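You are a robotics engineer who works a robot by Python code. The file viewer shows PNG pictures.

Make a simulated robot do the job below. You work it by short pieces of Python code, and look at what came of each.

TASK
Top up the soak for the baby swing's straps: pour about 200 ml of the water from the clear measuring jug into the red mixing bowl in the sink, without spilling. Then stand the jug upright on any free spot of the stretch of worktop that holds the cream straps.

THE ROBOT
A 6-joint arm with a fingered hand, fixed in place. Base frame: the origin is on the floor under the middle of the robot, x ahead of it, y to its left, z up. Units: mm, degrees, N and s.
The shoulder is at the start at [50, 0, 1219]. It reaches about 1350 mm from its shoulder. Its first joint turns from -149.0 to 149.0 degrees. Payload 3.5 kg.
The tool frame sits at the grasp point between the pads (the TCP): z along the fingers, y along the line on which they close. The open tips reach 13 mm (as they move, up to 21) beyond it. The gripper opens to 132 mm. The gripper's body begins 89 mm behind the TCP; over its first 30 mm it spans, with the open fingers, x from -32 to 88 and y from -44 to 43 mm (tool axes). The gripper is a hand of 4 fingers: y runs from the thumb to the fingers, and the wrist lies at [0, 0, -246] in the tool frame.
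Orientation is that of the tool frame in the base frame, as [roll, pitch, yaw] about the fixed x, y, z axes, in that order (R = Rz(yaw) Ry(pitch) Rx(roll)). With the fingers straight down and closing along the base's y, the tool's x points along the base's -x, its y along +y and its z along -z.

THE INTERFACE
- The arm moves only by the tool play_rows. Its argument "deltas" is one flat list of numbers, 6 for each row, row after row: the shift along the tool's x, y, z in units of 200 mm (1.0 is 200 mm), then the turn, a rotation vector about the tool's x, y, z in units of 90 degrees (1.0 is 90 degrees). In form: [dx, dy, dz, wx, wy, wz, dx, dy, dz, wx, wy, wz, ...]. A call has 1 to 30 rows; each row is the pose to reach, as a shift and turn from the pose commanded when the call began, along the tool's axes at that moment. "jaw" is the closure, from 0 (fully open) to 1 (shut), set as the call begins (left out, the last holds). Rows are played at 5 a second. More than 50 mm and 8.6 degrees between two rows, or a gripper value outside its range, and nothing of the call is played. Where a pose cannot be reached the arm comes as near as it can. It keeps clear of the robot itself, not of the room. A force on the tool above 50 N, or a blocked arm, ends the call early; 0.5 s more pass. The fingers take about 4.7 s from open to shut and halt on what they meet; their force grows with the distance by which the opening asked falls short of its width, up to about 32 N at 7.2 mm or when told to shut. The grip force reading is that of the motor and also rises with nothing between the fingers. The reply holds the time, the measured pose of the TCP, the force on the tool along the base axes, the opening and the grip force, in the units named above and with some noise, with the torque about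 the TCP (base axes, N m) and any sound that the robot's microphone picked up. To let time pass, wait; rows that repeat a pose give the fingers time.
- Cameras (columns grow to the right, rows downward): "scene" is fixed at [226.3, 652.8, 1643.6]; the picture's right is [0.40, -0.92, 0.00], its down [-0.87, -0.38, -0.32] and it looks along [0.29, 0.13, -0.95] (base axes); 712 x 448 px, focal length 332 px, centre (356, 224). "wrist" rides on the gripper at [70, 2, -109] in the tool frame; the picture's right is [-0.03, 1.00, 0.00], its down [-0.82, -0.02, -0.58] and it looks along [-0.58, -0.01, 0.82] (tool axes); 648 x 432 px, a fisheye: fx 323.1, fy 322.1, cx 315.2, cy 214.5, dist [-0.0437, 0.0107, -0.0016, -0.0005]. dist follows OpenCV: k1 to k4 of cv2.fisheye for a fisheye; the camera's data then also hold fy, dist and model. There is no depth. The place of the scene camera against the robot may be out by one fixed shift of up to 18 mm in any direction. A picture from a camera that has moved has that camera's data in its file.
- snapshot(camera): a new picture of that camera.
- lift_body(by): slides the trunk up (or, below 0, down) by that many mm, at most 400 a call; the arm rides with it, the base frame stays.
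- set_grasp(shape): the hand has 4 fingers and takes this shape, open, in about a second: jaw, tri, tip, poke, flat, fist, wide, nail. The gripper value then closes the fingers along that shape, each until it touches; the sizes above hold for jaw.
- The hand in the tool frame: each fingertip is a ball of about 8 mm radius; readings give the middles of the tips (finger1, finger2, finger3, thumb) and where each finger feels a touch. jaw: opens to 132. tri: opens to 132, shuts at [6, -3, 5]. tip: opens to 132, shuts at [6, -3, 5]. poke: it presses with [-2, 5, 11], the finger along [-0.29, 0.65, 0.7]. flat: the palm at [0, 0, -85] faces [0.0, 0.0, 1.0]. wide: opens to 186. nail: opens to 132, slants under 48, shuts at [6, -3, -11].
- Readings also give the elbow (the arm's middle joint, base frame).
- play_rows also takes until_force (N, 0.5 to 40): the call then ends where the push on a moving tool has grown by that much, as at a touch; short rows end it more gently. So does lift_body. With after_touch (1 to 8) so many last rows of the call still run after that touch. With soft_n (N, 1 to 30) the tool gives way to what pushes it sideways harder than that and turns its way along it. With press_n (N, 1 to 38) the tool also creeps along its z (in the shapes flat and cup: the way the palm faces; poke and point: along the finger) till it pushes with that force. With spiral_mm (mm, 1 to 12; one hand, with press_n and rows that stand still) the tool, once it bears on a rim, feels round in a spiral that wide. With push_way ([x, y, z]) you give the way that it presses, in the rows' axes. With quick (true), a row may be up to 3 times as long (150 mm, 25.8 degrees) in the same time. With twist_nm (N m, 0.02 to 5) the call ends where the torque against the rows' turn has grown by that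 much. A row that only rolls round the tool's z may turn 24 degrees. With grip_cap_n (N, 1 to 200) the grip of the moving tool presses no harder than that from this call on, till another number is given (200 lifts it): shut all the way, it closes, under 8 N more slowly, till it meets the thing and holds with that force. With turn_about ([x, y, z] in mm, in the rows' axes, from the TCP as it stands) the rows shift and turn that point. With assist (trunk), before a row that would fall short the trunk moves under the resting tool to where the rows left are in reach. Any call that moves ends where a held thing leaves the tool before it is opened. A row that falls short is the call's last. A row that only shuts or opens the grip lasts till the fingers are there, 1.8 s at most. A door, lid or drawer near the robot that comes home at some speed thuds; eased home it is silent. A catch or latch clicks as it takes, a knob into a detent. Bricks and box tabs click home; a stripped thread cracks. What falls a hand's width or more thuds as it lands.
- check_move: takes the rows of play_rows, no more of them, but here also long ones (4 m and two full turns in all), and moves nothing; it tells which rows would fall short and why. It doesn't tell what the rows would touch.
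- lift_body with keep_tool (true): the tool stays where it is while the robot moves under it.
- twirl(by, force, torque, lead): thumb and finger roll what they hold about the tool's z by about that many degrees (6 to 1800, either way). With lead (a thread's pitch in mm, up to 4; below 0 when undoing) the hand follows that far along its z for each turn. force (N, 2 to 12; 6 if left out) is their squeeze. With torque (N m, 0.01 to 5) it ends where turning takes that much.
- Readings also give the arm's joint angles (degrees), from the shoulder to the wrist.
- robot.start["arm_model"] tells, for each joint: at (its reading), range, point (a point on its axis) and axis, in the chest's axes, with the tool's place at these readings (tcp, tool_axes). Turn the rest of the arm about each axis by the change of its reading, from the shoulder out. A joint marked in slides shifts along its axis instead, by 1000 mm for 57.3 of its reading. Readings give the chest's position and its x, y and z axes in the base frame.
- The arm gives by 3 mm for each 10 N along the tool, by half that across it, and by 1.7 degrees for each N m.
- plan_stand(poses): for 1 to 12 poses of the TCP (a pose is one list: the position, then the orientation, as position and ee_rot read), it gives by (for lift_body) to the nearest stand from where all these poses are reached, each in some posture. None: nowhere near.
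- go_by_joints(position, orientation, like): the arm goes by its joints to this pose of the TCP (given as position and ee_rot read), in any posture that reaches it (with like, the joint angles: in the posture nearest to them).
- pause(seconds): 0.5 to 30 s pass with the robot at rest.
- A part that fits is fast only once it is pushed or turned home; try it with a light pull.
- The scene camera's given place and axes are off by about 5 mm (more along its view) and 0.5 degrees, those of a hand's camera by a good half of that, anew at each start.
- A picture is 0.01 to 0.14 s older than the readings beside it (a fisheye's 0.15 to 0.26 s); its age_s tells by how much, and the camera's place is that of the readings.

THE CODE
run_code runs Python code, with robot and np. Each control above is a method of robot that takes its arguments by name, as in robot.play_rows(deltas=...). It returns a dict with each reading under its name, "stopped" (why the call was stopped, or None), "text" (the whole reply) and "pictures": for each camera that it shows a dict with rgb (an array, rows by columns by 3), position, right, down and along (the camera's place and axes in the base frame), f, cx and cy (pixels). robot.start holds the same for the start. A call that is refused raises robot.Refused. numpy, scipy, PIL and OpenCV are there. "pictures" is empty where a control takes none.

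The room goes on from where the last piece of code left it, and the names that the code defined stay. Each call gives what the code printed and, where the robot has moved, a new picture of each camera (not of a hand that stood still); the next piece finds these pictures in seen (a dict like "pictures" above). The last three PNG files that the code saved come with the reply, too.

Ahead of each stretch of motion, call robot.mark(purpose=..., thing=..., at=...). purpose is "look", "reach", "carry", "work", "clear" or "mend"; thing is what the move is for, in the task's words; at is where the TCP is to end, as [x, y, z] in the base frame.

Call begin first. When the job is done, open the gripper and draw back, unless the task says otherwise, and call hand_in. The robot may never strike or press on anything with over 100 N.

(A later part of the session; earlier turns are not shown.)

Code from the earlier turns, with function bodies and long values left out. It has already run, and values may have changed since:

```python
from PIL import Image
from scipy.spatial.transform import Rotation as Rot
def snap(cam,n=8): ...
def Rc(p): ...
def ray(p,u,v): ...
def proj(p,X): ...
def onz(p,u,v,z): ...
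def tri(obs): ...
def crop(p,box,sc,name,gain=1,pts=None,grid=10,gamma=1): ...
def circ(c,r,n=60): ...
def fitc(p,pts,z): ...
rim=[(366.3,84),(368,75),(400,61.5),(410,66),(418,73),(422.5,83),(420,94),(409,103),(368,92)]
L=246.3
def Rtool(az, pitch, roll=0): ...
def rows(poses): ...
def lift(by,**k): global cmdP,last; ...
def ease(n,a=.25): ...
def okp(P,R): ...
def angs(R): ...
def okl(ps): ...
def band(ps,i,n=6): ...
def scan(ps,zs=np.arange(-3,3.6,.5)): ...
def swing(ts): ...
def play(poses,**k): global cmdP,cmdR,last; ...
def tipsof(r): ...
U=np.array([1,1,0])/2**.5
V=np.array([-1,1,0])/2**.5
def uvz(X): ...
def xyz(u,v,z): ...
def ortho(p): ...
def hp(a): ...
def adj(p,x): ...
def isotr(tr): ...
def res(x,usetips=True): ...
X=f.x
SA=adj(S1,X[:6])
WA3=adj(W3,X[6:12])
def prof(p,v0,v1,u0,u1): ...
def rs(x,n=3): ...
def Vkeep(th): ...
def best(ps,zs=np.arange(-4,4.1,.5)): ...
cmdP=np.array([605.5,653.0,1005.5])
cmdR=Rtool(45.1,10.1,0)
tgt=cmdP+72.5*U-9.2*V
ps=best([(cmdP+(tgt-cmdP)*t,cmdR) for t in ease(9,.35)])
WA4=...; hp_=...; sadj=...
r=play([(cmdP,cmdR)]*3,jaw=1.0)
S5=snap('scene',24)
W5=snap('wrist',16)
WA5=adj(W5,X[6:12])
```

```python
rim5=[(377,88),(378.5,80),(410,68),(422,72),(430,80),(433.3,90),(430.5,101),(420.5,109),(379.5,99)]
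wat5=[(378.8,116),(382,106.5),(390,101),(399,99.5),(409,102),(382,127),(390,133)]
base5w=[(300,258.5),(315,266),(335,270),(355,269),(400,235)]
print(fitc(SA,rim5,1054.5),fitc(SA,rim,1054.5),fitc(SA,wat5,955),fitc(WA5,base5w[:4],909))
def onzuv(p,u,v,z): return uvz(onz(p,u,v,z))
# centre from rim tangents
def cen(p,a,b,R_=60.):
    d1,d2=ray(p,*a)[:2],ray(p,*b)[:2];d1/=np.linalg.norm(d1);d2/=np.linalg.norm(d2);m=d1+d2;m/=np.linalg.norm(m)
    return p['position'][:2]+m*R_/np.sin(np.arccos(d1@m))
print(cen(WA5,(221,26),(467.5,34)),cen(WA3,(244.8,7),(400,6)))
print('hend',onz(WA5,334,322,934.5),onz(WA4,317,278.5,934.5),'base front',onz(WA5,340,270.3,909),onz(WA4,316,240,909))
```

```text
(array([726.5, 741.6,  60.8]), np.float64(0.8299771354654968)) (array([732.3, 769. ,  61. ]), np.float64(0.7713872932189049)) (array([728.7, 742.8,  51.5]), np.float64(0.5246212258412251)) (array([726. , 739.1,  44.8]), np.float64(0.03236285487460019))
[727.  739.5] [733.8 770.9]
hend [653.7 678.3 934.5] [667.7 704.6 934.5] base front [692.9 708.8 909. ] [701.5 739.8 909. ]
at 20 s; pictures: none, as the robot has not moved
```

```python
C=np.array([727.7,741.3,0]);SP=41.
cmdP=np.array([663.4,698.2,1003.6]);cmdR=Rtool(45.1,10.3,0);h=(cmdP-L*cmdR[:,2])[2]
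def dirv(a): return np.array([np.cos(np.radians(a)),np.sin(np.radians(a)),0])
o=(C-cmdP)[:2];a0=np.degrees(np.arctan2(o[1],o[0]));d0=np.linalg.norm(o)
def sm(t): t=np.clip(t,0,1);return t*t*(3-2*t)
ps=[];N=29;ee=np.r_[np.zeros(3),ease(N-3,.3)]
for i in range(N):
    t=ee[i];dd=d0+(130-d0)*sm((i+1)/10)
    R=Rtool(45.1+(116-45.1)*t,10.3-2.3*sm((t-.3)/.7));P=C-dd*dirv(a0+(116-a0)*t);P[2]=h+L*R[2,2];ps.append((P,R))
print(rows(ps)[1],ps[-1][0])
ps=best(ps)
if ps:
    robot.mark(purpose='mend',thing='clear measuring jug',at=[float(x) for x in ps[-1][0]])
    r=play([(cmdP,cmdR)]+ps,jaw=0.03);print(r['text']);r6_=r
    W6=snap('wrist',16);S6=snap('scene',24);WA6=adj(W6,X[6:12])
    crop(WA6,(160,0,460,260),4,'a.png',gain=1.6)
    crop(sadj(S6),(350,50,460,175),8,'b.png',gain=1.6)
```

```text
[np.float64(10.304553780873068), np.float64(3.904938787329837)] [ 784.7  624.5 1013.4]
ok dz [-3.0, -2.5, -2.0, -1.5, -1.0, -0.5, 0.0, 0.5, 1.0, 1.5, 2.0]
time: 27.4
position: [784.1, 623.5, 1014.0]
ee_rot: [178.6, -82.0, 117.0]
force: [-0.6, -0.3, -0.7]
ft_torque: [0.03, -0.02, 0.0]
width: 127.7
grasp_force: 0.0
shape: jaw
fingertips: [[18.0, 72.0, 5.0], [-18.1, 71.9, 4.8], [-18.5, -71.2, 4.9], [17.9, -72.1, 5.0]]
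joint angles: [-25.7, 0.0, 11.7, 14.1, 82.0, -89.9, -0.2]
elbow: [801.0, 361.8, 1049.8]
joints allow a turn about the tool's z of: [170.0, -170.0]
trunk travel left (down, up): [-713.0, 257.0]
chest position: [-0.2, -0.1, 1047.5]
chest axes: [[1.0, 0.0, 0.0001], [0.0, 1.0, 0.0001], [-0.0001, -0.0001, 1.0]]
at 27 s; pictures: scene, wrist, a.png, b.png
```

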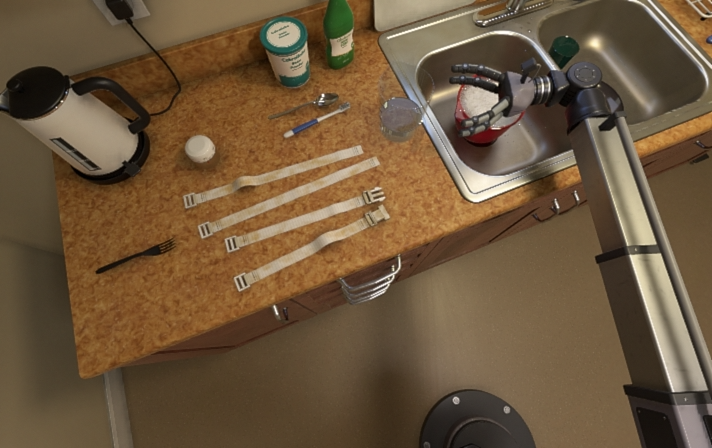

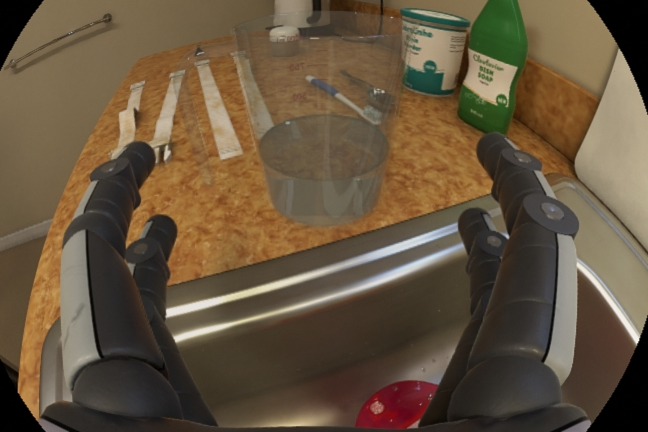

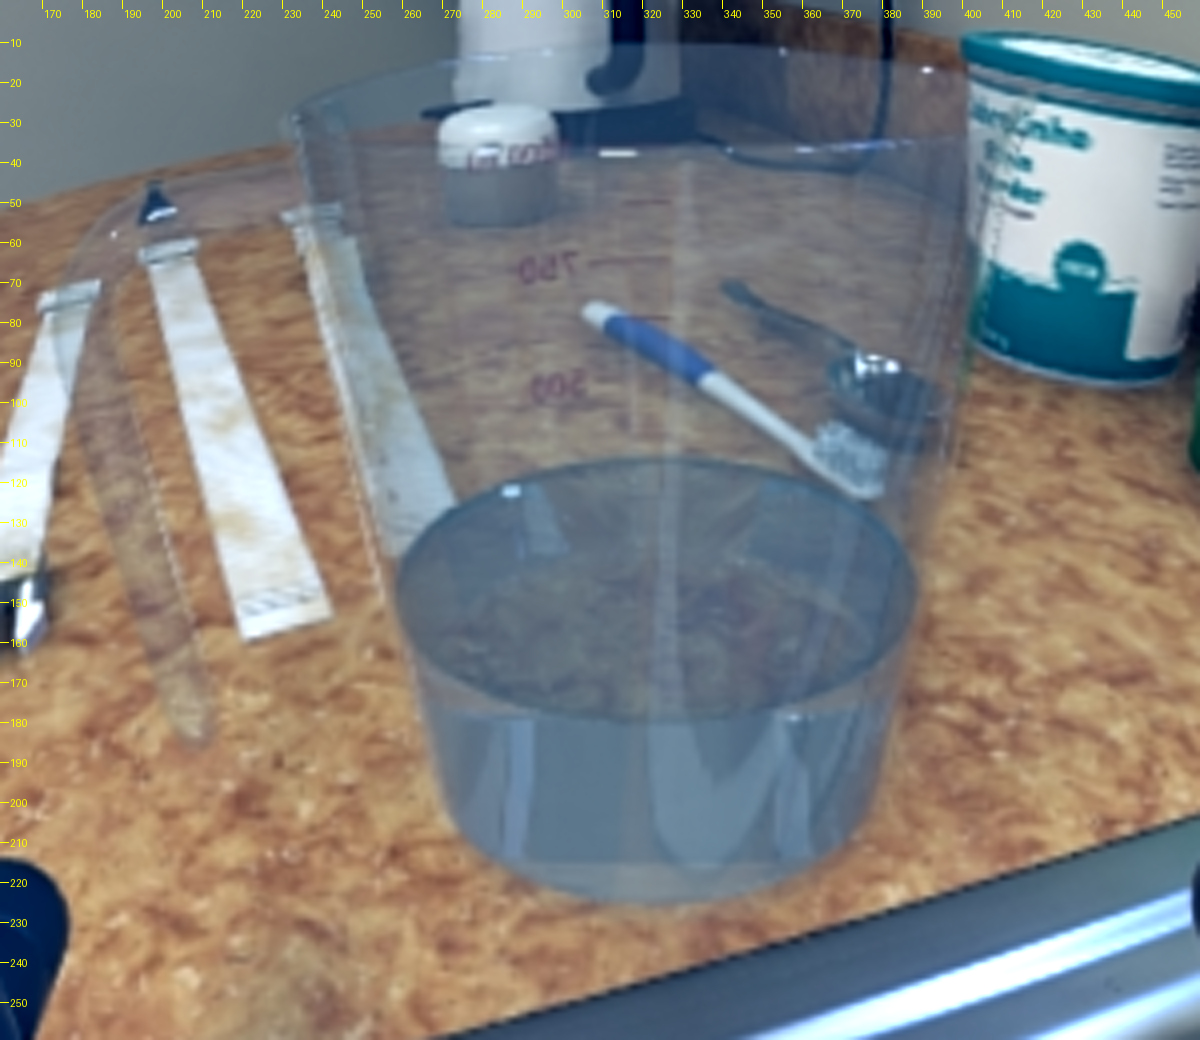

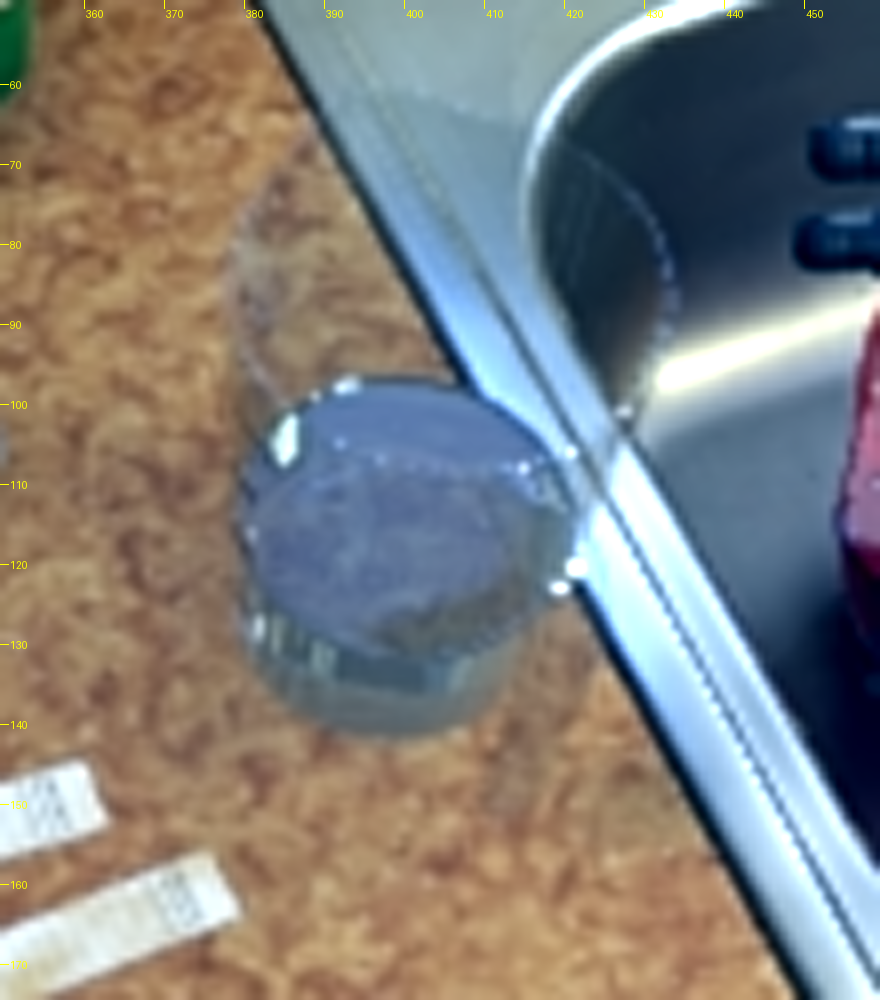

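```python
robot.mark(purpose='reach',thing='clear measuring jug',at=[784,624,980])
r=lift(-34);print(r['text']);r7_=r
W7=snap('wrist',24);WA7=adj(W7,X[6:12])
rim6=[(377.3,85),(379,77),(410,65),(422,69),(430,76),(433.7,87),(431,97),(420.7,106),(379.7,95)]
wat6=[(258.5,147),(268,129),(295,117),(322,113.7),(350,117),(378,130),(389,147),(380,164),(355,176),(324,179.3),(295,176),(268,164)]
print(fitc(SA,rim6,1054.5),[fitc(WA6,wat6,z) for z in(952,955,958)],cen(WA6,(230,31),(404,28)))
print('hend',tri([(WA6,207,186),(SA,413,151)]))
crop(WA7,(150,0,450,240),4,'a.png',gain=1.6)
```

```text
time: 28.4
position: [784.7, 626.0, 979.3]
ee_rot: [178.7, -82.1, 116.8]
force: [0.2, 0.4, 0.3]
ft_torque: [0.0, -0.01, 0.02]
width: 127.7
grasp_force: 0.2
shape: jaw
fingertips: [[18.0, 72.0, 5.0], [-18.1, 71.9, 4.8], [-18.5, -71.2, 4.9], [17.9, -72.1, 5.0]]
joint angles: [-25.7, 0.0, 11.8, 14.2, 82.1, -89.9, -0.2]
elbow: [799.8, 358.3, 1013.6]
trunk travel left (down, up): [-679.0, 291.0]
chest position: [0.4, -0.7, 1013.7]
chest axes: [[1.0, 0.0, 0.0], [0.0, 1.0, 0.0], [0.0, 0.0, 1.0]]
(array([734.6, 743.7,  60.9]), np.float64(0.8084861113910567)) [(array([727.8, 754.7,  54.3]), np.float64(0.919958728886446)), (array([729.9, 750.1,  53.2]), np.float64(0.9003530528163992)), (array([732.1, 745.6,  52. ]), np.float64(0.8807473767463833))] [726.7 750.1]
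hend (array([661.1, 678.6, 939.7]), [np.float64(1.6298292643605823), np.float64(1.629426449106358)])
at 28 s; pictures: scene, wrist, a.png
```

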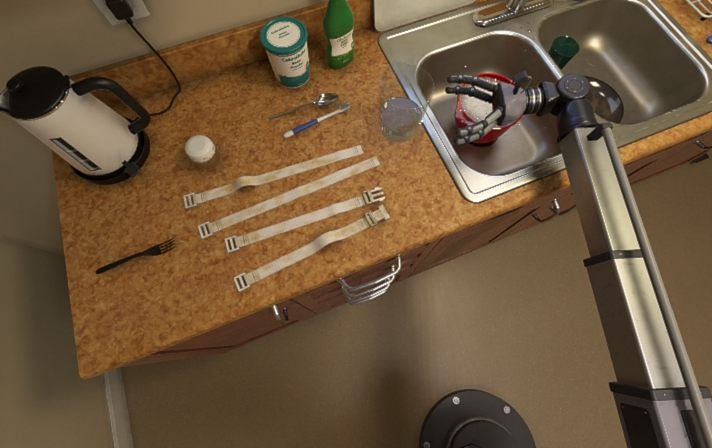

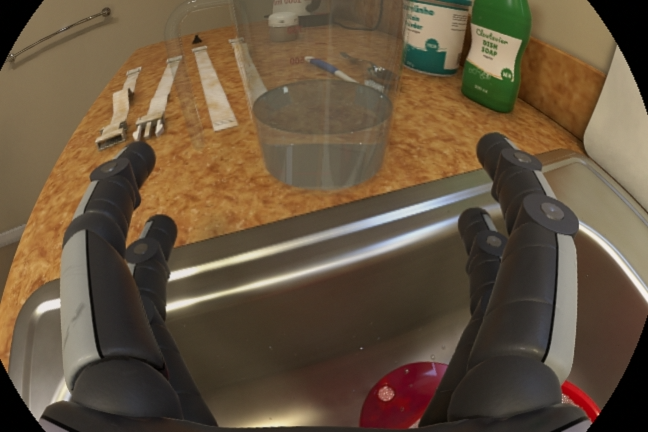

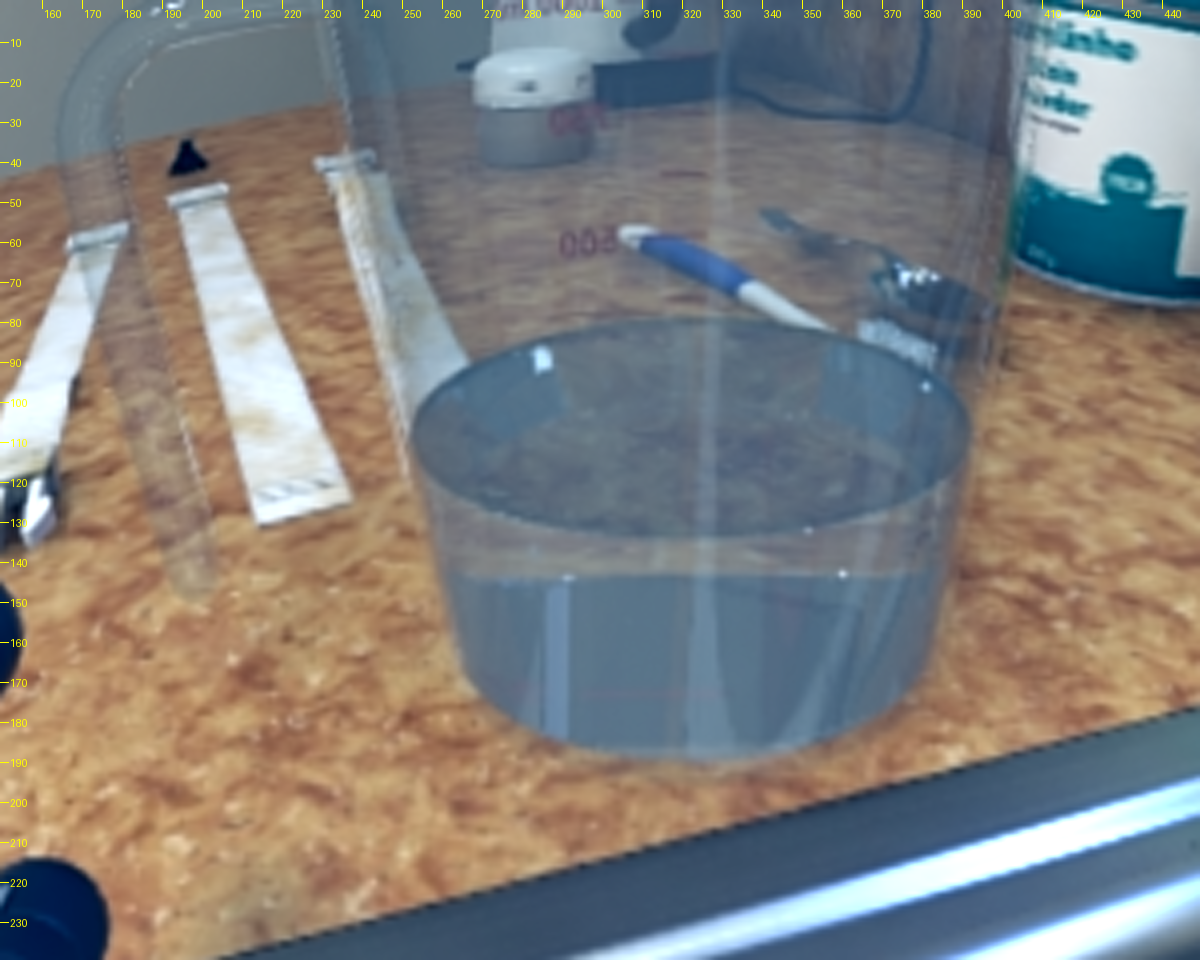

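```python
wat7=[(252.5,108),(262,93),(290,82),(323,78.8),(355,82),(382,92.5),(392.3,107),(382,122),(352,131.7),(323,134),(292,131.5),(262,121)]
base7=[(267,170),(280,180.5),(300,187.5),(323,189.7),(348,187),(368,179),(380,167)]
P7=np.array(r['position']);R7=Rot.from_euler('xyz',r['ee_rot'],degrees=True).as_matrix();print(angs(R7))
az=angs(R7)[0];F=dirv(az);Lf=dirv(az+90)
def loc(P): P=np.r_[P[:2],0];return np.array([(P-P7)@F,(P-P7)@Lf])
for z in(952,955,958): c=fitc(WA7,wat7,z);print(z,c,loc(c[0]))
for z in(906,909,912): c=fitc(WA7,base7,z);print(z,c,loc(c[0]))
print('tips',[loc(t) for t in tipsof(r)],proj(WA7,tipsof(r)))
for nm,pp,fw in[('handle inner',[(182,55),(188,77),(195,102),(202,128)],108),('handle outer',[(166,55),(179,100),(188,133)],108),('left wall',[(235,40),(241,70),(249,110)],120),('right wall',[(404,40),(400,70),(395,105)],120)]:
    for q in pp:
        d_=ray(WA7,*q);Pq=WA7['position']+d_*(fw-(WA7['position']-P7)@F)/(d_@F);print(nm,loc(Pq),round(Pq[2]))
print(loc(np.array([661.1,678.6])),loc(np.array([736,744.5])))
```

```text
(np.float64(115.48754842498879), np.float64(7.897953634284401), np.float64(-0.18037383385615924))
952 (array([724. , 766.2,  57.4]), np.float64(0.6376076401492814)) [152.7  -5.5]
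955 (array([726.9, 759.9,  55.8]), np.float64(0.6198436267249512)) [145.8  -5.4]
958 (array([729.8, 753.6,  54.2]), np.float64(0.60207961330061)) [138.8  -5.4]
906 (array([727.5, 758.7,  52.7]), np.float64(0.15416312697456092)) [144.4  -5.4]
909 (array([729.4, 754.4,  51.7]), np.float64(0.15115368914902635)) [139.7  -5.4]
912 (array([731.4, 750.2,  50.7]), np.float64(0.14814425132345305)) [135.   -5.3]
tips [array([  7.5, -71.9]), array([  2.3, -72. ]), array([ 2.3, 71.1]), array([ 7.4, 72.2])] [[487.  149.8]
 [468.9 220.1]
 [165.  226.1]
 [141.6 157.8]]
handle inner [108.   87.2] 1014
handle inner [108.   85.8] 997
handle inner [108.   84.5] 977
handle inner [108.   83.6] 955
handle outer [108.   99.1] 1016
handle outer [108.   96.6] 980
handle outer [108.   95.9] 952
left wall [120.   52.2] 1017
left wall [120.   50.6] 994
left wall [120.   48.7] 961
right wall [120.  -60.9] 1015
right wall [120.  -59.8] 992
right wall [120.  -58.6] 964
[100.7  88.9] [127.9  -7. ]
at 28 s; pictures: none, as the robot has not moved
```

```python
cmdP=np.array([784.5,625.3,979.6]);cmdR=Rtool(115.6,7.95,-0.1)
tgt=cmdP+129*F-5.3*Lf
ps=best([(cmdP+129*F*t-5.3*Lf*sm(t*2),cmdR) for t in ease(12,.35)])
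if ps:
    robot.mark(purpose='reach',thing='clear measuring jug',at=[float(x) for x in tgt])
    r=play(ps);print(r['text']);r8_=r
    W8=snap('wrist',16);S8=snap('scene',16);WA8=adj(W8,X[6:12])
    crop(WA8,(0,0,648,432),2,'a.png',gain=1.4,grid=20)
    crop(sadj(S8),(350,50,480,175),8,'b.png',gain=1.5)
```

```text
ok dz [-3.0, -2.5, -2.0, -1.5, -1.0, -0.5, 0.0, 0.5, 1.0, 1.5, 2.0, 2.5, 3.0, 3.5]
time: 31.4
position: [733.0, 742.9, 979.9]
ee_rot: [178.7, -82.0, 116.9]
force: [-0.7, -0.1, -0.2]
ft_torque: [-0.03, 0.0, 0.0]
width: 127.7
grasp_force: 0.0
shape: jaw
fingertips: [[18.0, 72.0, 5.0], [-18.1, 71.9, 4.8], [-18.5, -71.2, 4.9], [17.9, -72.1, 5.0]]
joint angles: [-33.6, 0.0, 12.2, 14.5, 82.0, -82.1, 0.9]
elbow: [752.1, 465.4, 1014.5]
joints allow a turn about the tool's z of: [170.0, -170.0]
trunk travel left (down, up): [-679.0, 291.0]
chest position: [0.4, -0.7, 1013.8]
chest axes: [[1.0, 0.0, 0.0], [0.0, 1.0, 0.0], [0.0, 0.0, 1.0]]
at 31 s; pictures: scene, wrist, a.png, b.png
```

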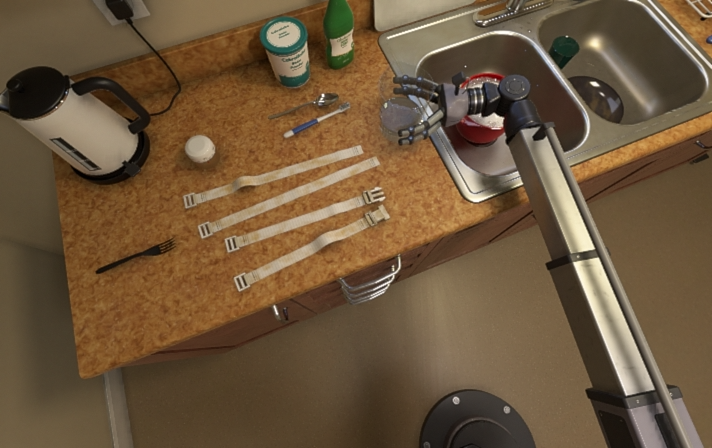

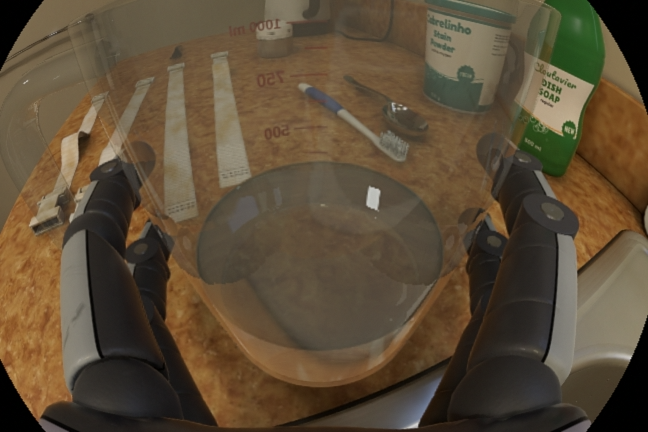

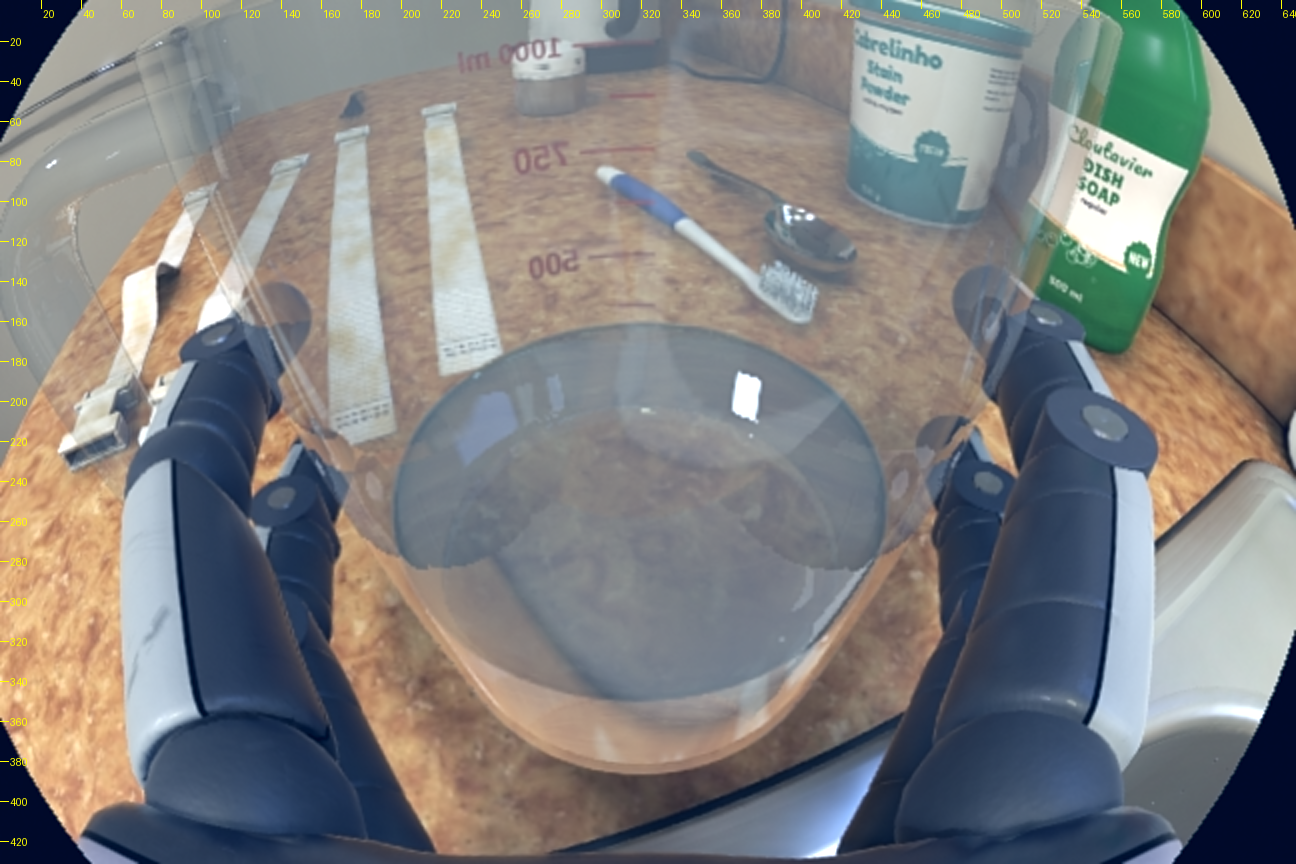

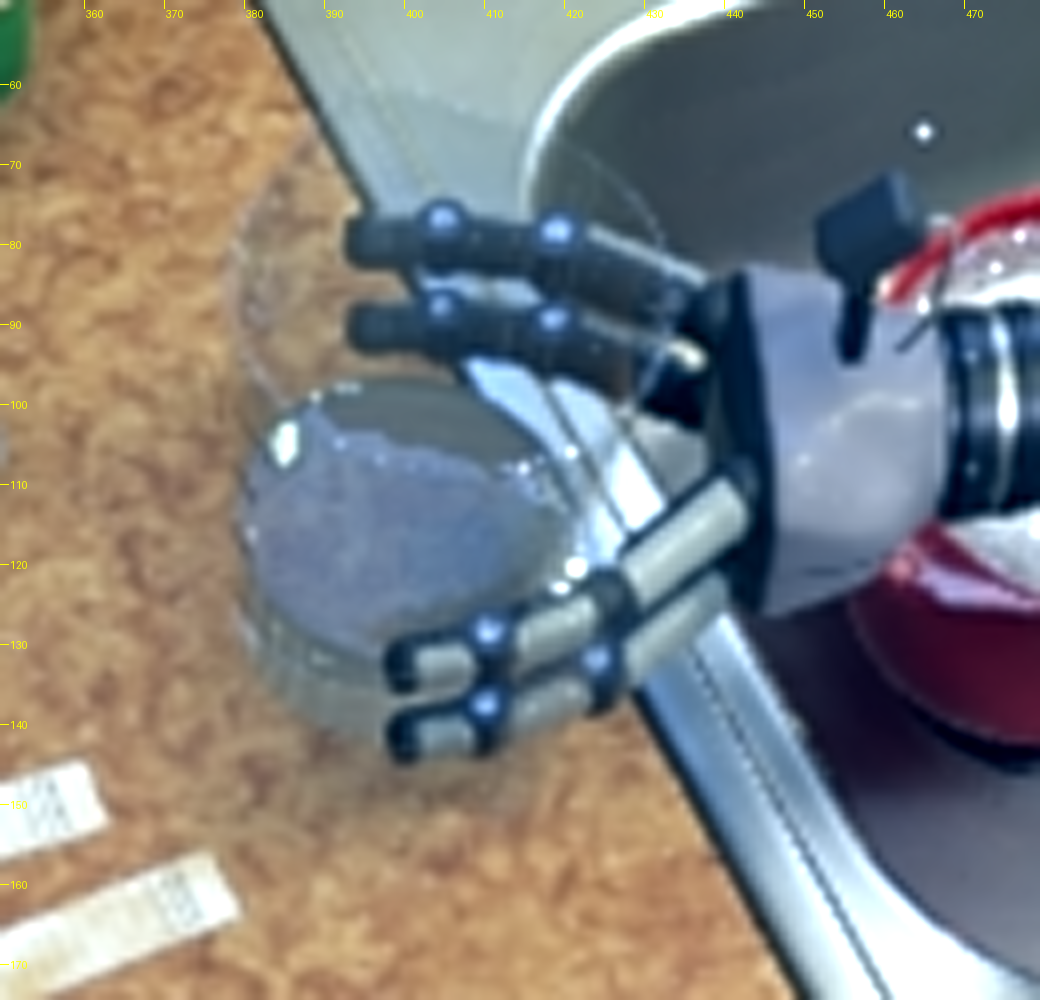

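```python
wat8=[(196.5,255),(205,222),(235,187),(275,167),(320,161),(365,167),(405,187),(433,220),(442,255),(432,288),(400,322),(360,343),(320,349.5),(280,344),(240,324)]
for z in(952,955,958,961): c=fitc(WA8,wat8,z);print(z,c,loc(c[0]))
print([loc(t) for t in tipsof(r)])
robot.mark(purpose='reach',thing='clear measuring jug',at=[float(x) for x in cmdP])
r=play([(cmdP,cmdR)]*4,jaw=1.0,grip_cap_n=22);print(r['text']);r9_=r
W9=snap('wrist',8);WA9=adj(W9,X[6:12])
```

```text
952 (array([731.4, 749.8,  56.5]), np.float64(0.3682596009547848)) [134.7  -5.1]
955 (array([732.6, 747.3,  54.9]), np.float64(0.35789395854250955)) [131.9  -5.2]
958 (array([733.9, 744.8,  53.3]), np.float64(0.34752831613024704)) [129.1  -5.2]
961 (array([735.1, 742.3,  51.7]), np.float64(0.3371626737179784)) [126.3  -5.3]
[array([135.4, -75.6]), array([130.2, -75.6]), array([129.9,  67.5]), array([135.1,  68.5])]
time: 33.7
position: [733.4, 743.1, 979.8]
ee_rot: [179.2, -82.1, 116.5]
force: [-0.1, 0.6, -0.5]
mean force: [0.15, 0.0, 0.04]
ft_torque: [0.0, 0.0, -0.01]
width: 108.6
grasp_force: 22.0
shape: jaw
fingertips: [[17.9, 65.9, 6.3], [-18.0, 61.0, 4.9], [-18.3, -56.8, 6.1], [18.2, -59.4, 5.7]]
touch: [[19.5, 61.3, 5.3], [-18.0, 55.9, 5.5], [-17.5, -53.1, 5.5], [18.7, -54.7, 2.7]]
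joint angles: [-33.5, 0.0, 12.2, 14.5, 82.1, -82.1, 1.0]
elbow: [756.0, 466.8, 1013.9]
joints allow a turn about the tool's z of: [170.0, -170.0]
trunk travel left (down, up): [-679.0, 291.0]
chest position: [0.7, -0.4, 1013.7]
chest axes: [[1.0, 0.0, -0.0003], [0.0, 1.0, -0.0003], [0.0003, 0.0003, 1.0]]
at 34 s; pictures: scene, wrist
```

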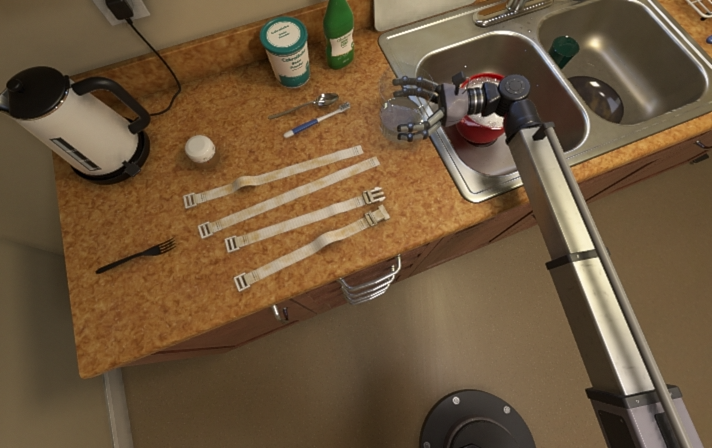

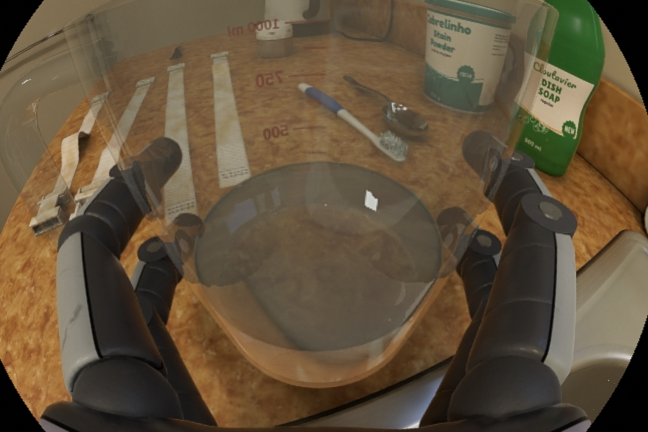

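```python
SP=41.3
J0=np.array([735.,743,910]);RJ0=Rot.from_euler('z',SP,degrees=True).as_matrix()
cmdP=np.array([733.3,743.1,979.8])
Tp=RJ0.T@(cmdP-J0);TR=RJ0.T@cmdR;Wj=Tp-L*TR[:,2];lip=np.array([72,0,150.])
print('lip px',proj(WA9,J0+RJ0@lip),proj(SA,J0+RJ0@lip-[0,0,5.5]),'wrist in jug',Wj)
def jugpose(sig,th,xy,h):
    RJ=Rot.from_euler('ZY',[sig,th],degrees=True).as_matrix();J=np.r_[xy,0.]-RJ@lip;J[2]=h-(RJ@Wj)[2];return J,RJ
def toolpose(*a):
    J,RJ=jugpose(*a);return J+RJ@Tp,RJ@TR
body=np.vstack([circ((0,0,z),49.3+11.5*z/150,36) for z in range(0,151,10)]+[lip[None]])
hand=np.array([[x,y,z] for x in(-35,35) for y in(-80,80) for z in(-50,13)]+[[x,y,z] for x in(-35,88) for y in(-44,44) for z in(-89,-138)])
B=np.array([936,541.]);print('tab',onz(SA,457,119,880))
h=(cmdP-L*cmdR[:,2])[2]+35
for th in(0,10,20,30,40,50,55,60,65,70,75):
    J,RJ=jugpose(15,th,B-15*dirv(15)[:2],h);Q=J+body@RJ.T;P,R=toolpose(15,th,B-15*dirv(15)[:2],h);Hh=P+hand@R.T;lo=Q[Q[:,2].argmin()];hl=Hh[Hh[:,2].argmin()]
    print(th,'lip z',round((J+RJ@lip)[2]),'low',uvz(lo),round(np.linalg.norm(lo[:2]-B)),'hand low',uvz(hl),'wrist',P-L*R[:,2])
```

```text
lip px [[504.9  -3.6]] [[394.3  61.2]] wrist in jug [ -67.2 -233.6  103.9]
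tab [839.1 608.6 880. ]
0 lip z 1095 low [1011.7 -260.5  945. ] 38 hand low [ 918.5 -171.4  978.2] wrist [ 847.5  275.4 1048.9]
10 lip z 1070 low [ 989.5 -247.6  926.3] 63 hand low [1012.7 -275.7  954.3] wrist [ 841.8  273.9 1048.9]
20 lip z 1045 low [ 968.5 -235.5  911.4] 88 hand low [ 995.5 -265.7  933. ] wrist [ 840.4  273.5 1048.9]
30 lip z 1019 low [ 949.4 -224.5  900.7] 110 hand low [ 979.1 -256.3  915.3] wrist [ 843.2  274.3 1048.9]
40 lip z 995 low [ 932.8 -214.9  894.4] 129 hand low [ 964.2 -247.7  901.6] wrist [ 850.3  276.2 1048.9]
50 lip z 972 low [ 919.3 -207.1  892.8] 144 hand low [ 951.1 -240.1  892.3] wrist [ 861.4  279.1 1048.9]
55 lip z 961 low [ 913.7 -203.9  893.8] 151 hand low [ 945.4 -236.8  889.5] wrist [ 868.3  281.  1048.9]
60 lip z 951 low [ 909.1 -201.2  896. ] 156 hand low [ 940.3 -233.9  887.9] wrist [ 876.2  283.1 1048.9]
65 lip z 942 low [ 905.4 -199.   899.4] 161 hand low [ 935.8 -231.3  887.5] wrist [ 884.8  285.4 1048.9]
70 lip z 934 low [ 902.6 -197.4  903.8] 164 hand low [ 932.  -229.1  888.3] wrist [ 894.1  287.9 1048.9]
75 lip z 926 low [ 900.8 -196.4  909.4] 166 hand low [ 928.9 -227.3  890.3] wrist [ 904.1  290.6 1048.9]
at 34 s; pictures: none, as the robot has not moved
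```

```python
robot.mark(purpose='carry',thing='clear measuring jug',at=[733,743,1025])
r=lift(45);print(r['text'])
h=(cmdP-L*cmdR[:,2])[2]
SIG=17.;LXY=B-18*dirv(SIG)[:2]
W0_=cmdP-L*cmdR[:,2];Pe,Re=toolpose(SIG,48,LXY,h);We=Pe-L*Re[:,2]
def wpose(W,sig,th):
    R=Rot.from_euler('ZY',[sig,th],degrees=True).as_matrix()@TR;return W+L*R[:,2],R
def jugof(P,R):
    RJ=R@TR.T;return P-RJ@Tp,RJ
ps=[]
for i in range(30):
    t=(i+1)/30;a=sm(t/.72);th=48*sm((t-.33)/.67)
    ps.append(wpose(W0_+(We-W0_)*a,SP+(SIG-SP)*a,th))
    J,RJ=jugof(*ps[-1]);Q=uvz(J+body@RJ.T);Qx=J+body@RJ.T
    ov=Q[Q[:,1]>-105];ob=Qx[np.linalg.norm(Qx[:,:2]-B,axis=1)<122]
    if i%3==2: print(i,round(th),ps[-1][0],'low over top',ov[:,2].min().round() if len(ov) else None,'low over bowl',ob[:,2].min().round() if len(ob) else None)
print(rows(ps)[1]);carry=best(ps)
```

```text
time: 34.8
position: [733.6, 742.1, 1025.2]
ee_rot: [178.8, -82.0, 116.8]
force: [0.0, 0.2, -5.9]
ft_torque: [0.02, 0.02, 0.02]
width: 108.6
grasp_force: 21.7
shape: jaw
fingertips: [[17.9, 65.9, 6.3], [-18.0, 61.0, 4.9], [-18.3, -56.8, 6.1], [18.2, -59.4, 5.7]]
touch: [[19.0, 61.2, 4.8], [-18.1, 55.9, 5.5], [-18.4, -52.7, 5.7], [19.0, -55.0, 2.0]]
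joint angles: [-33.5, 0.0, 12.2, 14.5, 82.0, -82.1, 0.9]
elbow: [757.5, 464.9, 1057.5]
trunk travel left (down, up): [-724.0, 246.0]
chest position: [0.7, -0.3, 1059.1]
chest axes: [[1.0, 0.0, -0.0003], [0.0, 1.0, -0.0003], [0.0003, 0.0003, 1.0]]
2 0 [ 739.6  732.4 1024.8] low over top 955.0 low over bowl None
5 0 [ 756.2  704.  1024.8] low over top 955.0 low over bowl None
8 0 [ 779.6  663.7 1024.8] low over top 955.0 low over bowl None
11 1 [ 805.   617.2 1023.1] low over top 953.0 low over bowl 952.0
14 8 [ 826.   570.7 1016.3] low over top None low over bowl 940.0
17 17 [ 837.8  532.8 1006.9] low over top None low over bowl 925.0
20 28 [837.  512.6 998. ] low over top None low over bowl 913.0
23 38 [826.6 508.8 991.5] low over top None low over bowl 905.0
26 45 [818.  506.2 988.1] low over top None low over bowl 916.0
29 48 [814.6 505.1 987. ] low over top None low over bowl 921.0
[np.float64(17.957417596882678), np.float64(3.6205383518229826)]
ok dz [-3.0, -2.5, -2.0, -1.5, -1.0, -0.5, 0.0, 0.5, 1.0, 1.5, 2.0]
at 35 s; pictures: scene, wrist
```

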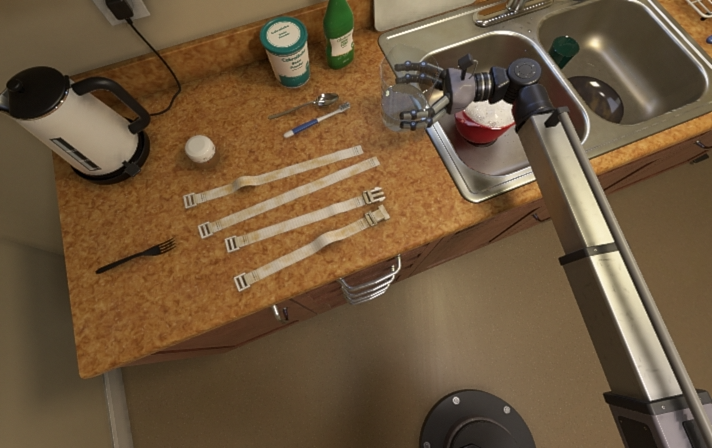

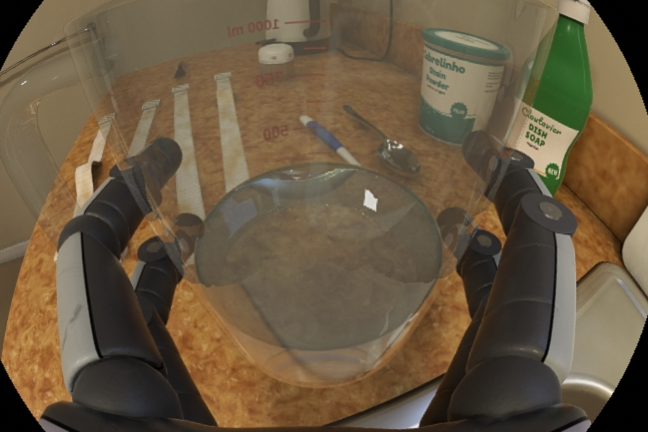

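```python
W10=snap('wrist',6)
robot.mark(purpose='carry',thing='clear measuring jug',at=[float(x) for x in carry[-1][0]])
r=play(carry);print(r['text'])
if not(r['stopped'] or r['short']):
    r=robot.pause(seconds=2);print(r['text']);r11_=r
W11=snap('wrist',8);S11=snap('scene',12);WA11=adj(W11,X[6:12])
J,RJ=jugof(np.array(r['position']),Rot.from_euler('xyz',r['ee_rot'],degrees=True).as_matrix());lp=J+RJ@lip;print('lip',lp)
rimJ=J+np.vstack([circ((0,0,150),60.5,36),lip])@RJ.T
crop(sadj(S11),(430,50,560,190),7,'a.png',pts=proj(SA,np.vstack([rimJ-[0,0,5.5],[[lp[0],lp[1],z] for z in(900,880,860)]])))
crop(WA11,(0,0,648,432),2,'b.png',grid=20,gamma=.8,pts=proj(WA11,circ((B[0],B[1],885.5),94)))
```

```text
time: 41.4
position: [815.1, 504.9, 986.3]
ee_rot: [-112.5, -39.4, 27.3]
force: [-0.3, 0.2, -4.5]
ft_torque: [0.03, -0.03, 0.02]
width: 108.1
grasp_force: 22.2
shape: jaw
fingertips: [[17.9, 65.9, 6.3], [-18.0, 61.0, 4.9], [-18.3, -56.8, 6.1], [17.4, -59.0, 5.7]]
touch: [[18.1, 62.3, 4.5], [-18.3, 57.4, 4.4], [-17.8, -51.7, 6.1], [19.4, -54.8, 2.2]]
joint angles: [-18.6, 0.0, 9.9, 12.0, 72.8, -84.2, 50.1]
elbow: [773.7, 242.7, 1059.7]
joints allow a turn about the tool's z of: [120.0, -220.0]
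trunk travel left (down, up): [-724.0, 246.0]
chest position: [0.7, -0.4, 1059.1]
chest axes: [[1.0, 0.0, -0.0004], [0.0, 1.0, -0.0002], [0.0004, 0.0002, 1.0]]
time: 43.4
position: [815.1, 504.9, 986.3]
ee_rot: [-112.5, -39.4, 27.3]
force: [0.5, 0.2, -4.6]
mean force: [-0.09, 0.12, -4.97]
ft_torque: [0.03, -0.05, 0.01]
width: 107.4
grasp_force: 21.8
shape: jaw
fingertips: [[18.1, 66.5, 6.1], [-18.0, 61.0, 4.9], [-18.3, -56.8, 6.1], [17.4, -59.0, 5.7]]
touch: [[18.7, 62.0, 4.9], [-17.8, 57.2, 5.2], [-17.5, -52.3, 5.5], [18.9, -54.2, 2.5]]
joint angles: [-18.6, 0.0, 9.9, 12.0, 72.8, -84.2, 50.1]
elbow: [773.7, 242.7, 1059.7]
trunk travel left (down, up): [-724.0, 246.0]
chest position: [0.7, -0.4, 1059.1]
chest axes: [[1.0, 0.0, -0.0004], [0.0, 1.0, -0.0002], [0.0004, 0.0002, 1.0]]
lip [919.2 535.8 985.4]
at 43 s; pictures: scene, wrist, a.png, b.png
```

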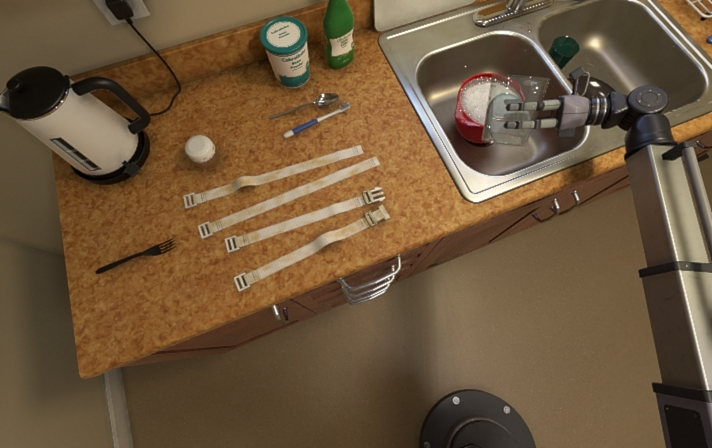

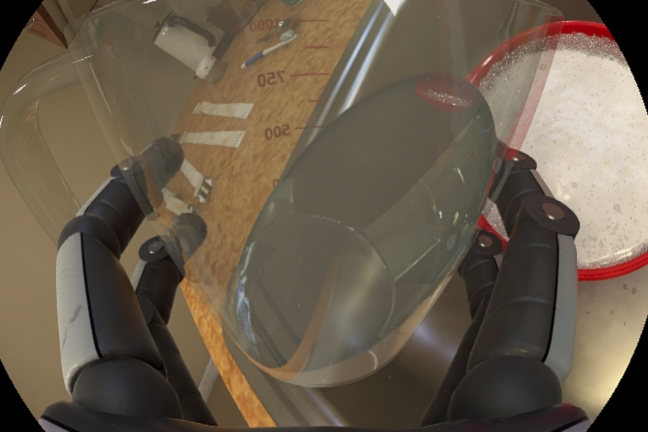

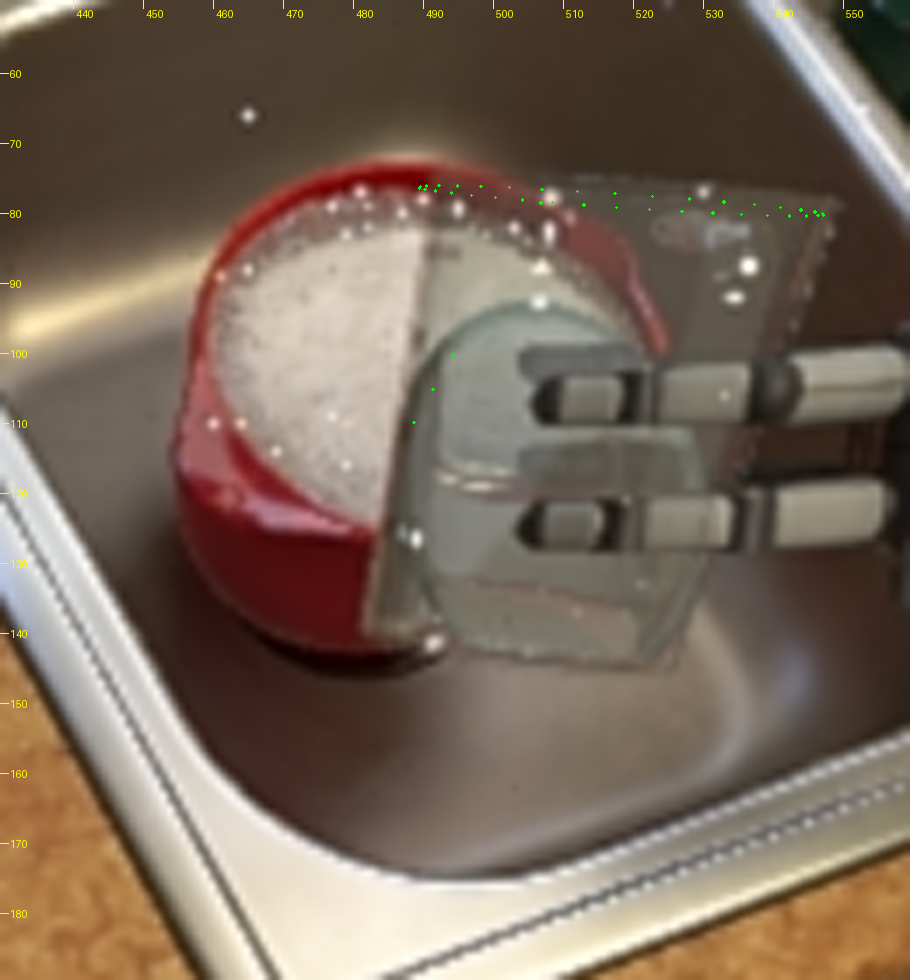

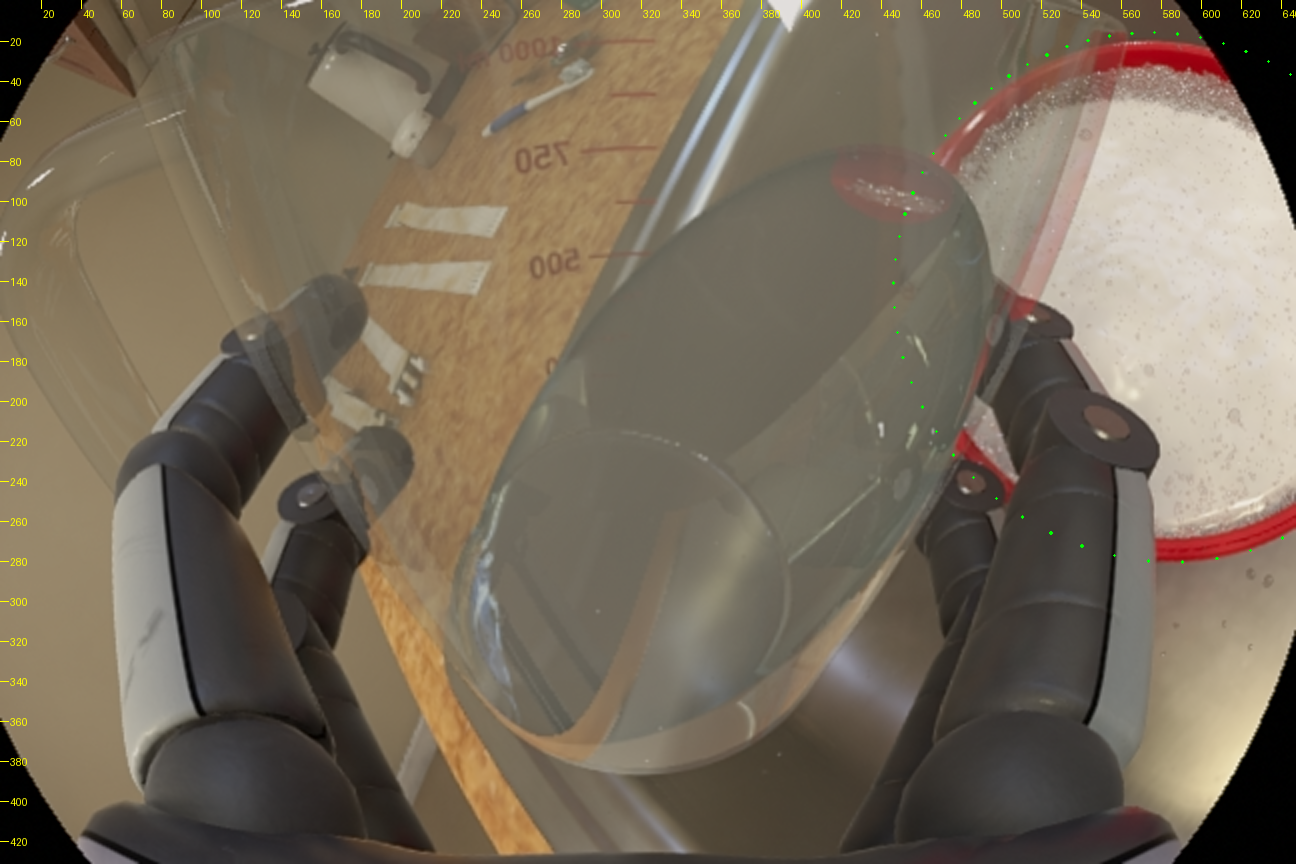

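```python
h=(cmdP-L*cmdR[:,2])[2]
from scipy.interpolate import PchipInterpolator as PI
ths=PI([0,1,3,8,20,24,25],[48,48.3,50.2,56,62,62.95,63])(np.arange(1,26))
ps=best([toolpose(SIG,t,LXY,h) for t in ths])
if ps:
    robot.mark(purpose='work',thing='water from the clear measuring jug into the red mixing bowl',at=[float(x) for x in ps[-1][0]])
    r=play(ps);pa=r['pictures'].get('wrist');print(r['text'])
    r=robot.pause(seconds=2);print(r['text'])
    if pa: Image.fromarray(pa['rgb']).resize((1296,864),Image.LANCZOS).save('a.png')
```

```text
ok dz [-1.5, -1.0, -0.5, 0.0, 0.5, 1.0, 1.5, 2.0, 2.5, 3.0, 3.5, 4.0]
time: 48.6
position: [817.2, 505.1, 985.3]
ee_rot: [-109.1, -24.4, 25.6]
force: [-0.4, -0.2, -4.8]
ft_torque: [-0.01, 0.0, 0.01]
width: 107.7
grasp_force: 21.9
shape: jaw
fingertips: [[18.1, 66.5, 6.1], [-18.2, 61.7, 5.4], [-18.8, -55.9, 6.6], [19.0, -58.8, 5.8]]
touch: [[18.9, 62.0, 4.8], [-17.8, 56.6, 5.0], [-17.7, -51.6, 5.7], [18.7, -53.5, 1.7]]
joint angles: [-18.5, 0.0, 10.5, 12.6, 72.7, -88.9, 64.6]
elbow: [793.1, 247.5, 1058.0]
joints allow a turn about the tool's z of: [100.0, -230.0]
trunk travel left (down, up): [-724.0, 246.0]
chest position: [0.7, -0.4, 1058.6]
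chest axes: [[1.0, 0.0, -0.0004], [0.0, 1.0, -0.0002], [0.0004, 0.0002, 1.0]]
time: 50.6
position: [817.0, 505.1, 985.3]
ee_rot: [-109.1, -24.4, 25.6]
force: [0.6, -0.4, -4.2]
mean force: [0.09, -0.05, -4.2]
ft_torque: [-0.03, -0.04, 0.0]
width: 107.7
grasp_force: 21.8
shape: jaw
fingertips: [[18.1, 66.5, 6.1], [-18.2, 61.7, 5.4], [-18.8, -55.9, 6.6], [19.0, -58.8, 5.8]]
touch: [[18.9, 61.6, 5.4], [-18.5, 57.0, 5.1], [-18.0, -52.1, 6.3], [18.9, -53.9, 2.2]]
joint angles: [-18.5, 0.0, 10.5, 12.6, 72.7, -88.9, 64.6]
elbow: [793.1, 247.5, 1058.0]
trunk travel left (down, up): [-724.0, 246.0]
chest position: [0.7, -0.4, 1058.6]
chest axes: [[1.0, 0.0, -0.0003], [0.0, 1.0, -0.0002], [0.0003, 0.0002, 1.0]]
at 51 s; pictures: scene, wrist
```

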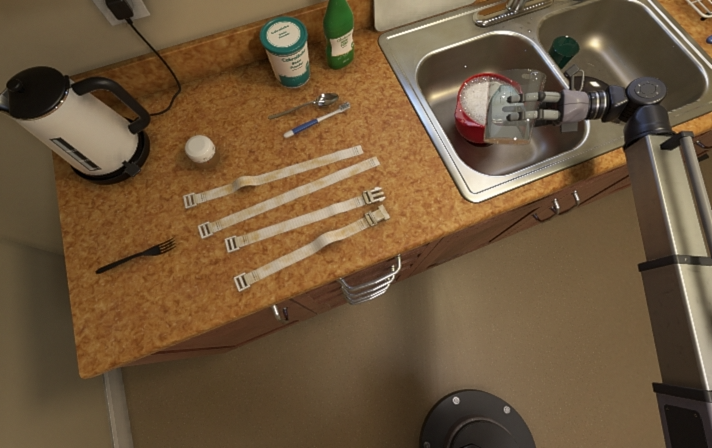

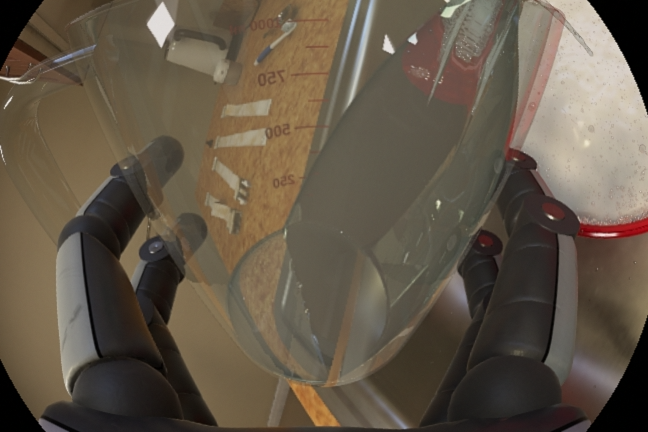

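```python
W12=seen['wrist'];r12_=r
h=(cmdP-L*cmdR[:,2])[2]
ps=[toolpose(SIG,63+5*t,LXY,h) for t in ease(12,.2)]
r=play(ps);print(r['time'],r['short'],r['ee_rot'])
r=robot.pause(seconds=2);print(r['text']);r13_=r
W13=robot.snapshot(camera='wrist')['pictures']['wrist']
```

```text
53.1 False [-108.4, -20.0, 25.3]
time: 55.1
position: [821.0, 506.7, 986.8]
ee_rot: [-108.4, -20.0, 25.3]
force: [0.9, -0.3, -3.4]
mean force: [0.02, 0.1, -3.61]
ft_torque: [0.04, -0.03, 0.01]
width: 107.7
grasp_force: 21.8
shape: jaw
fingertips: [[18.1, 66.5, 6.1], [-18.2, 61.7, 5.4], [-18.8, -55.9, 6.6], [18.8, -58.7, 6.1]]
touch: [[19.0, 61.3, 4.9], [-17.5, 56.7, 5.0], [-18.6, -51.9, 6.4], [18.0, -54.4, 1.2]]
joint angles: [-18.5, 0.0, 10.8, 12.9, 72.7, -90.3, 69.0]
elbow: [800.9, 251.4, 1058.8]
trunk travel left (down, up): [-724.0, 246.0]
chest position: [0.6, -0.5, 1058.6]
chest axes: [[1.0, 0.0, -0.0003], [0.0, 1.0, -0.0002], [0.0003, 0.0002, 1.0]]
at 55 s; pictures: scene, wrist
```

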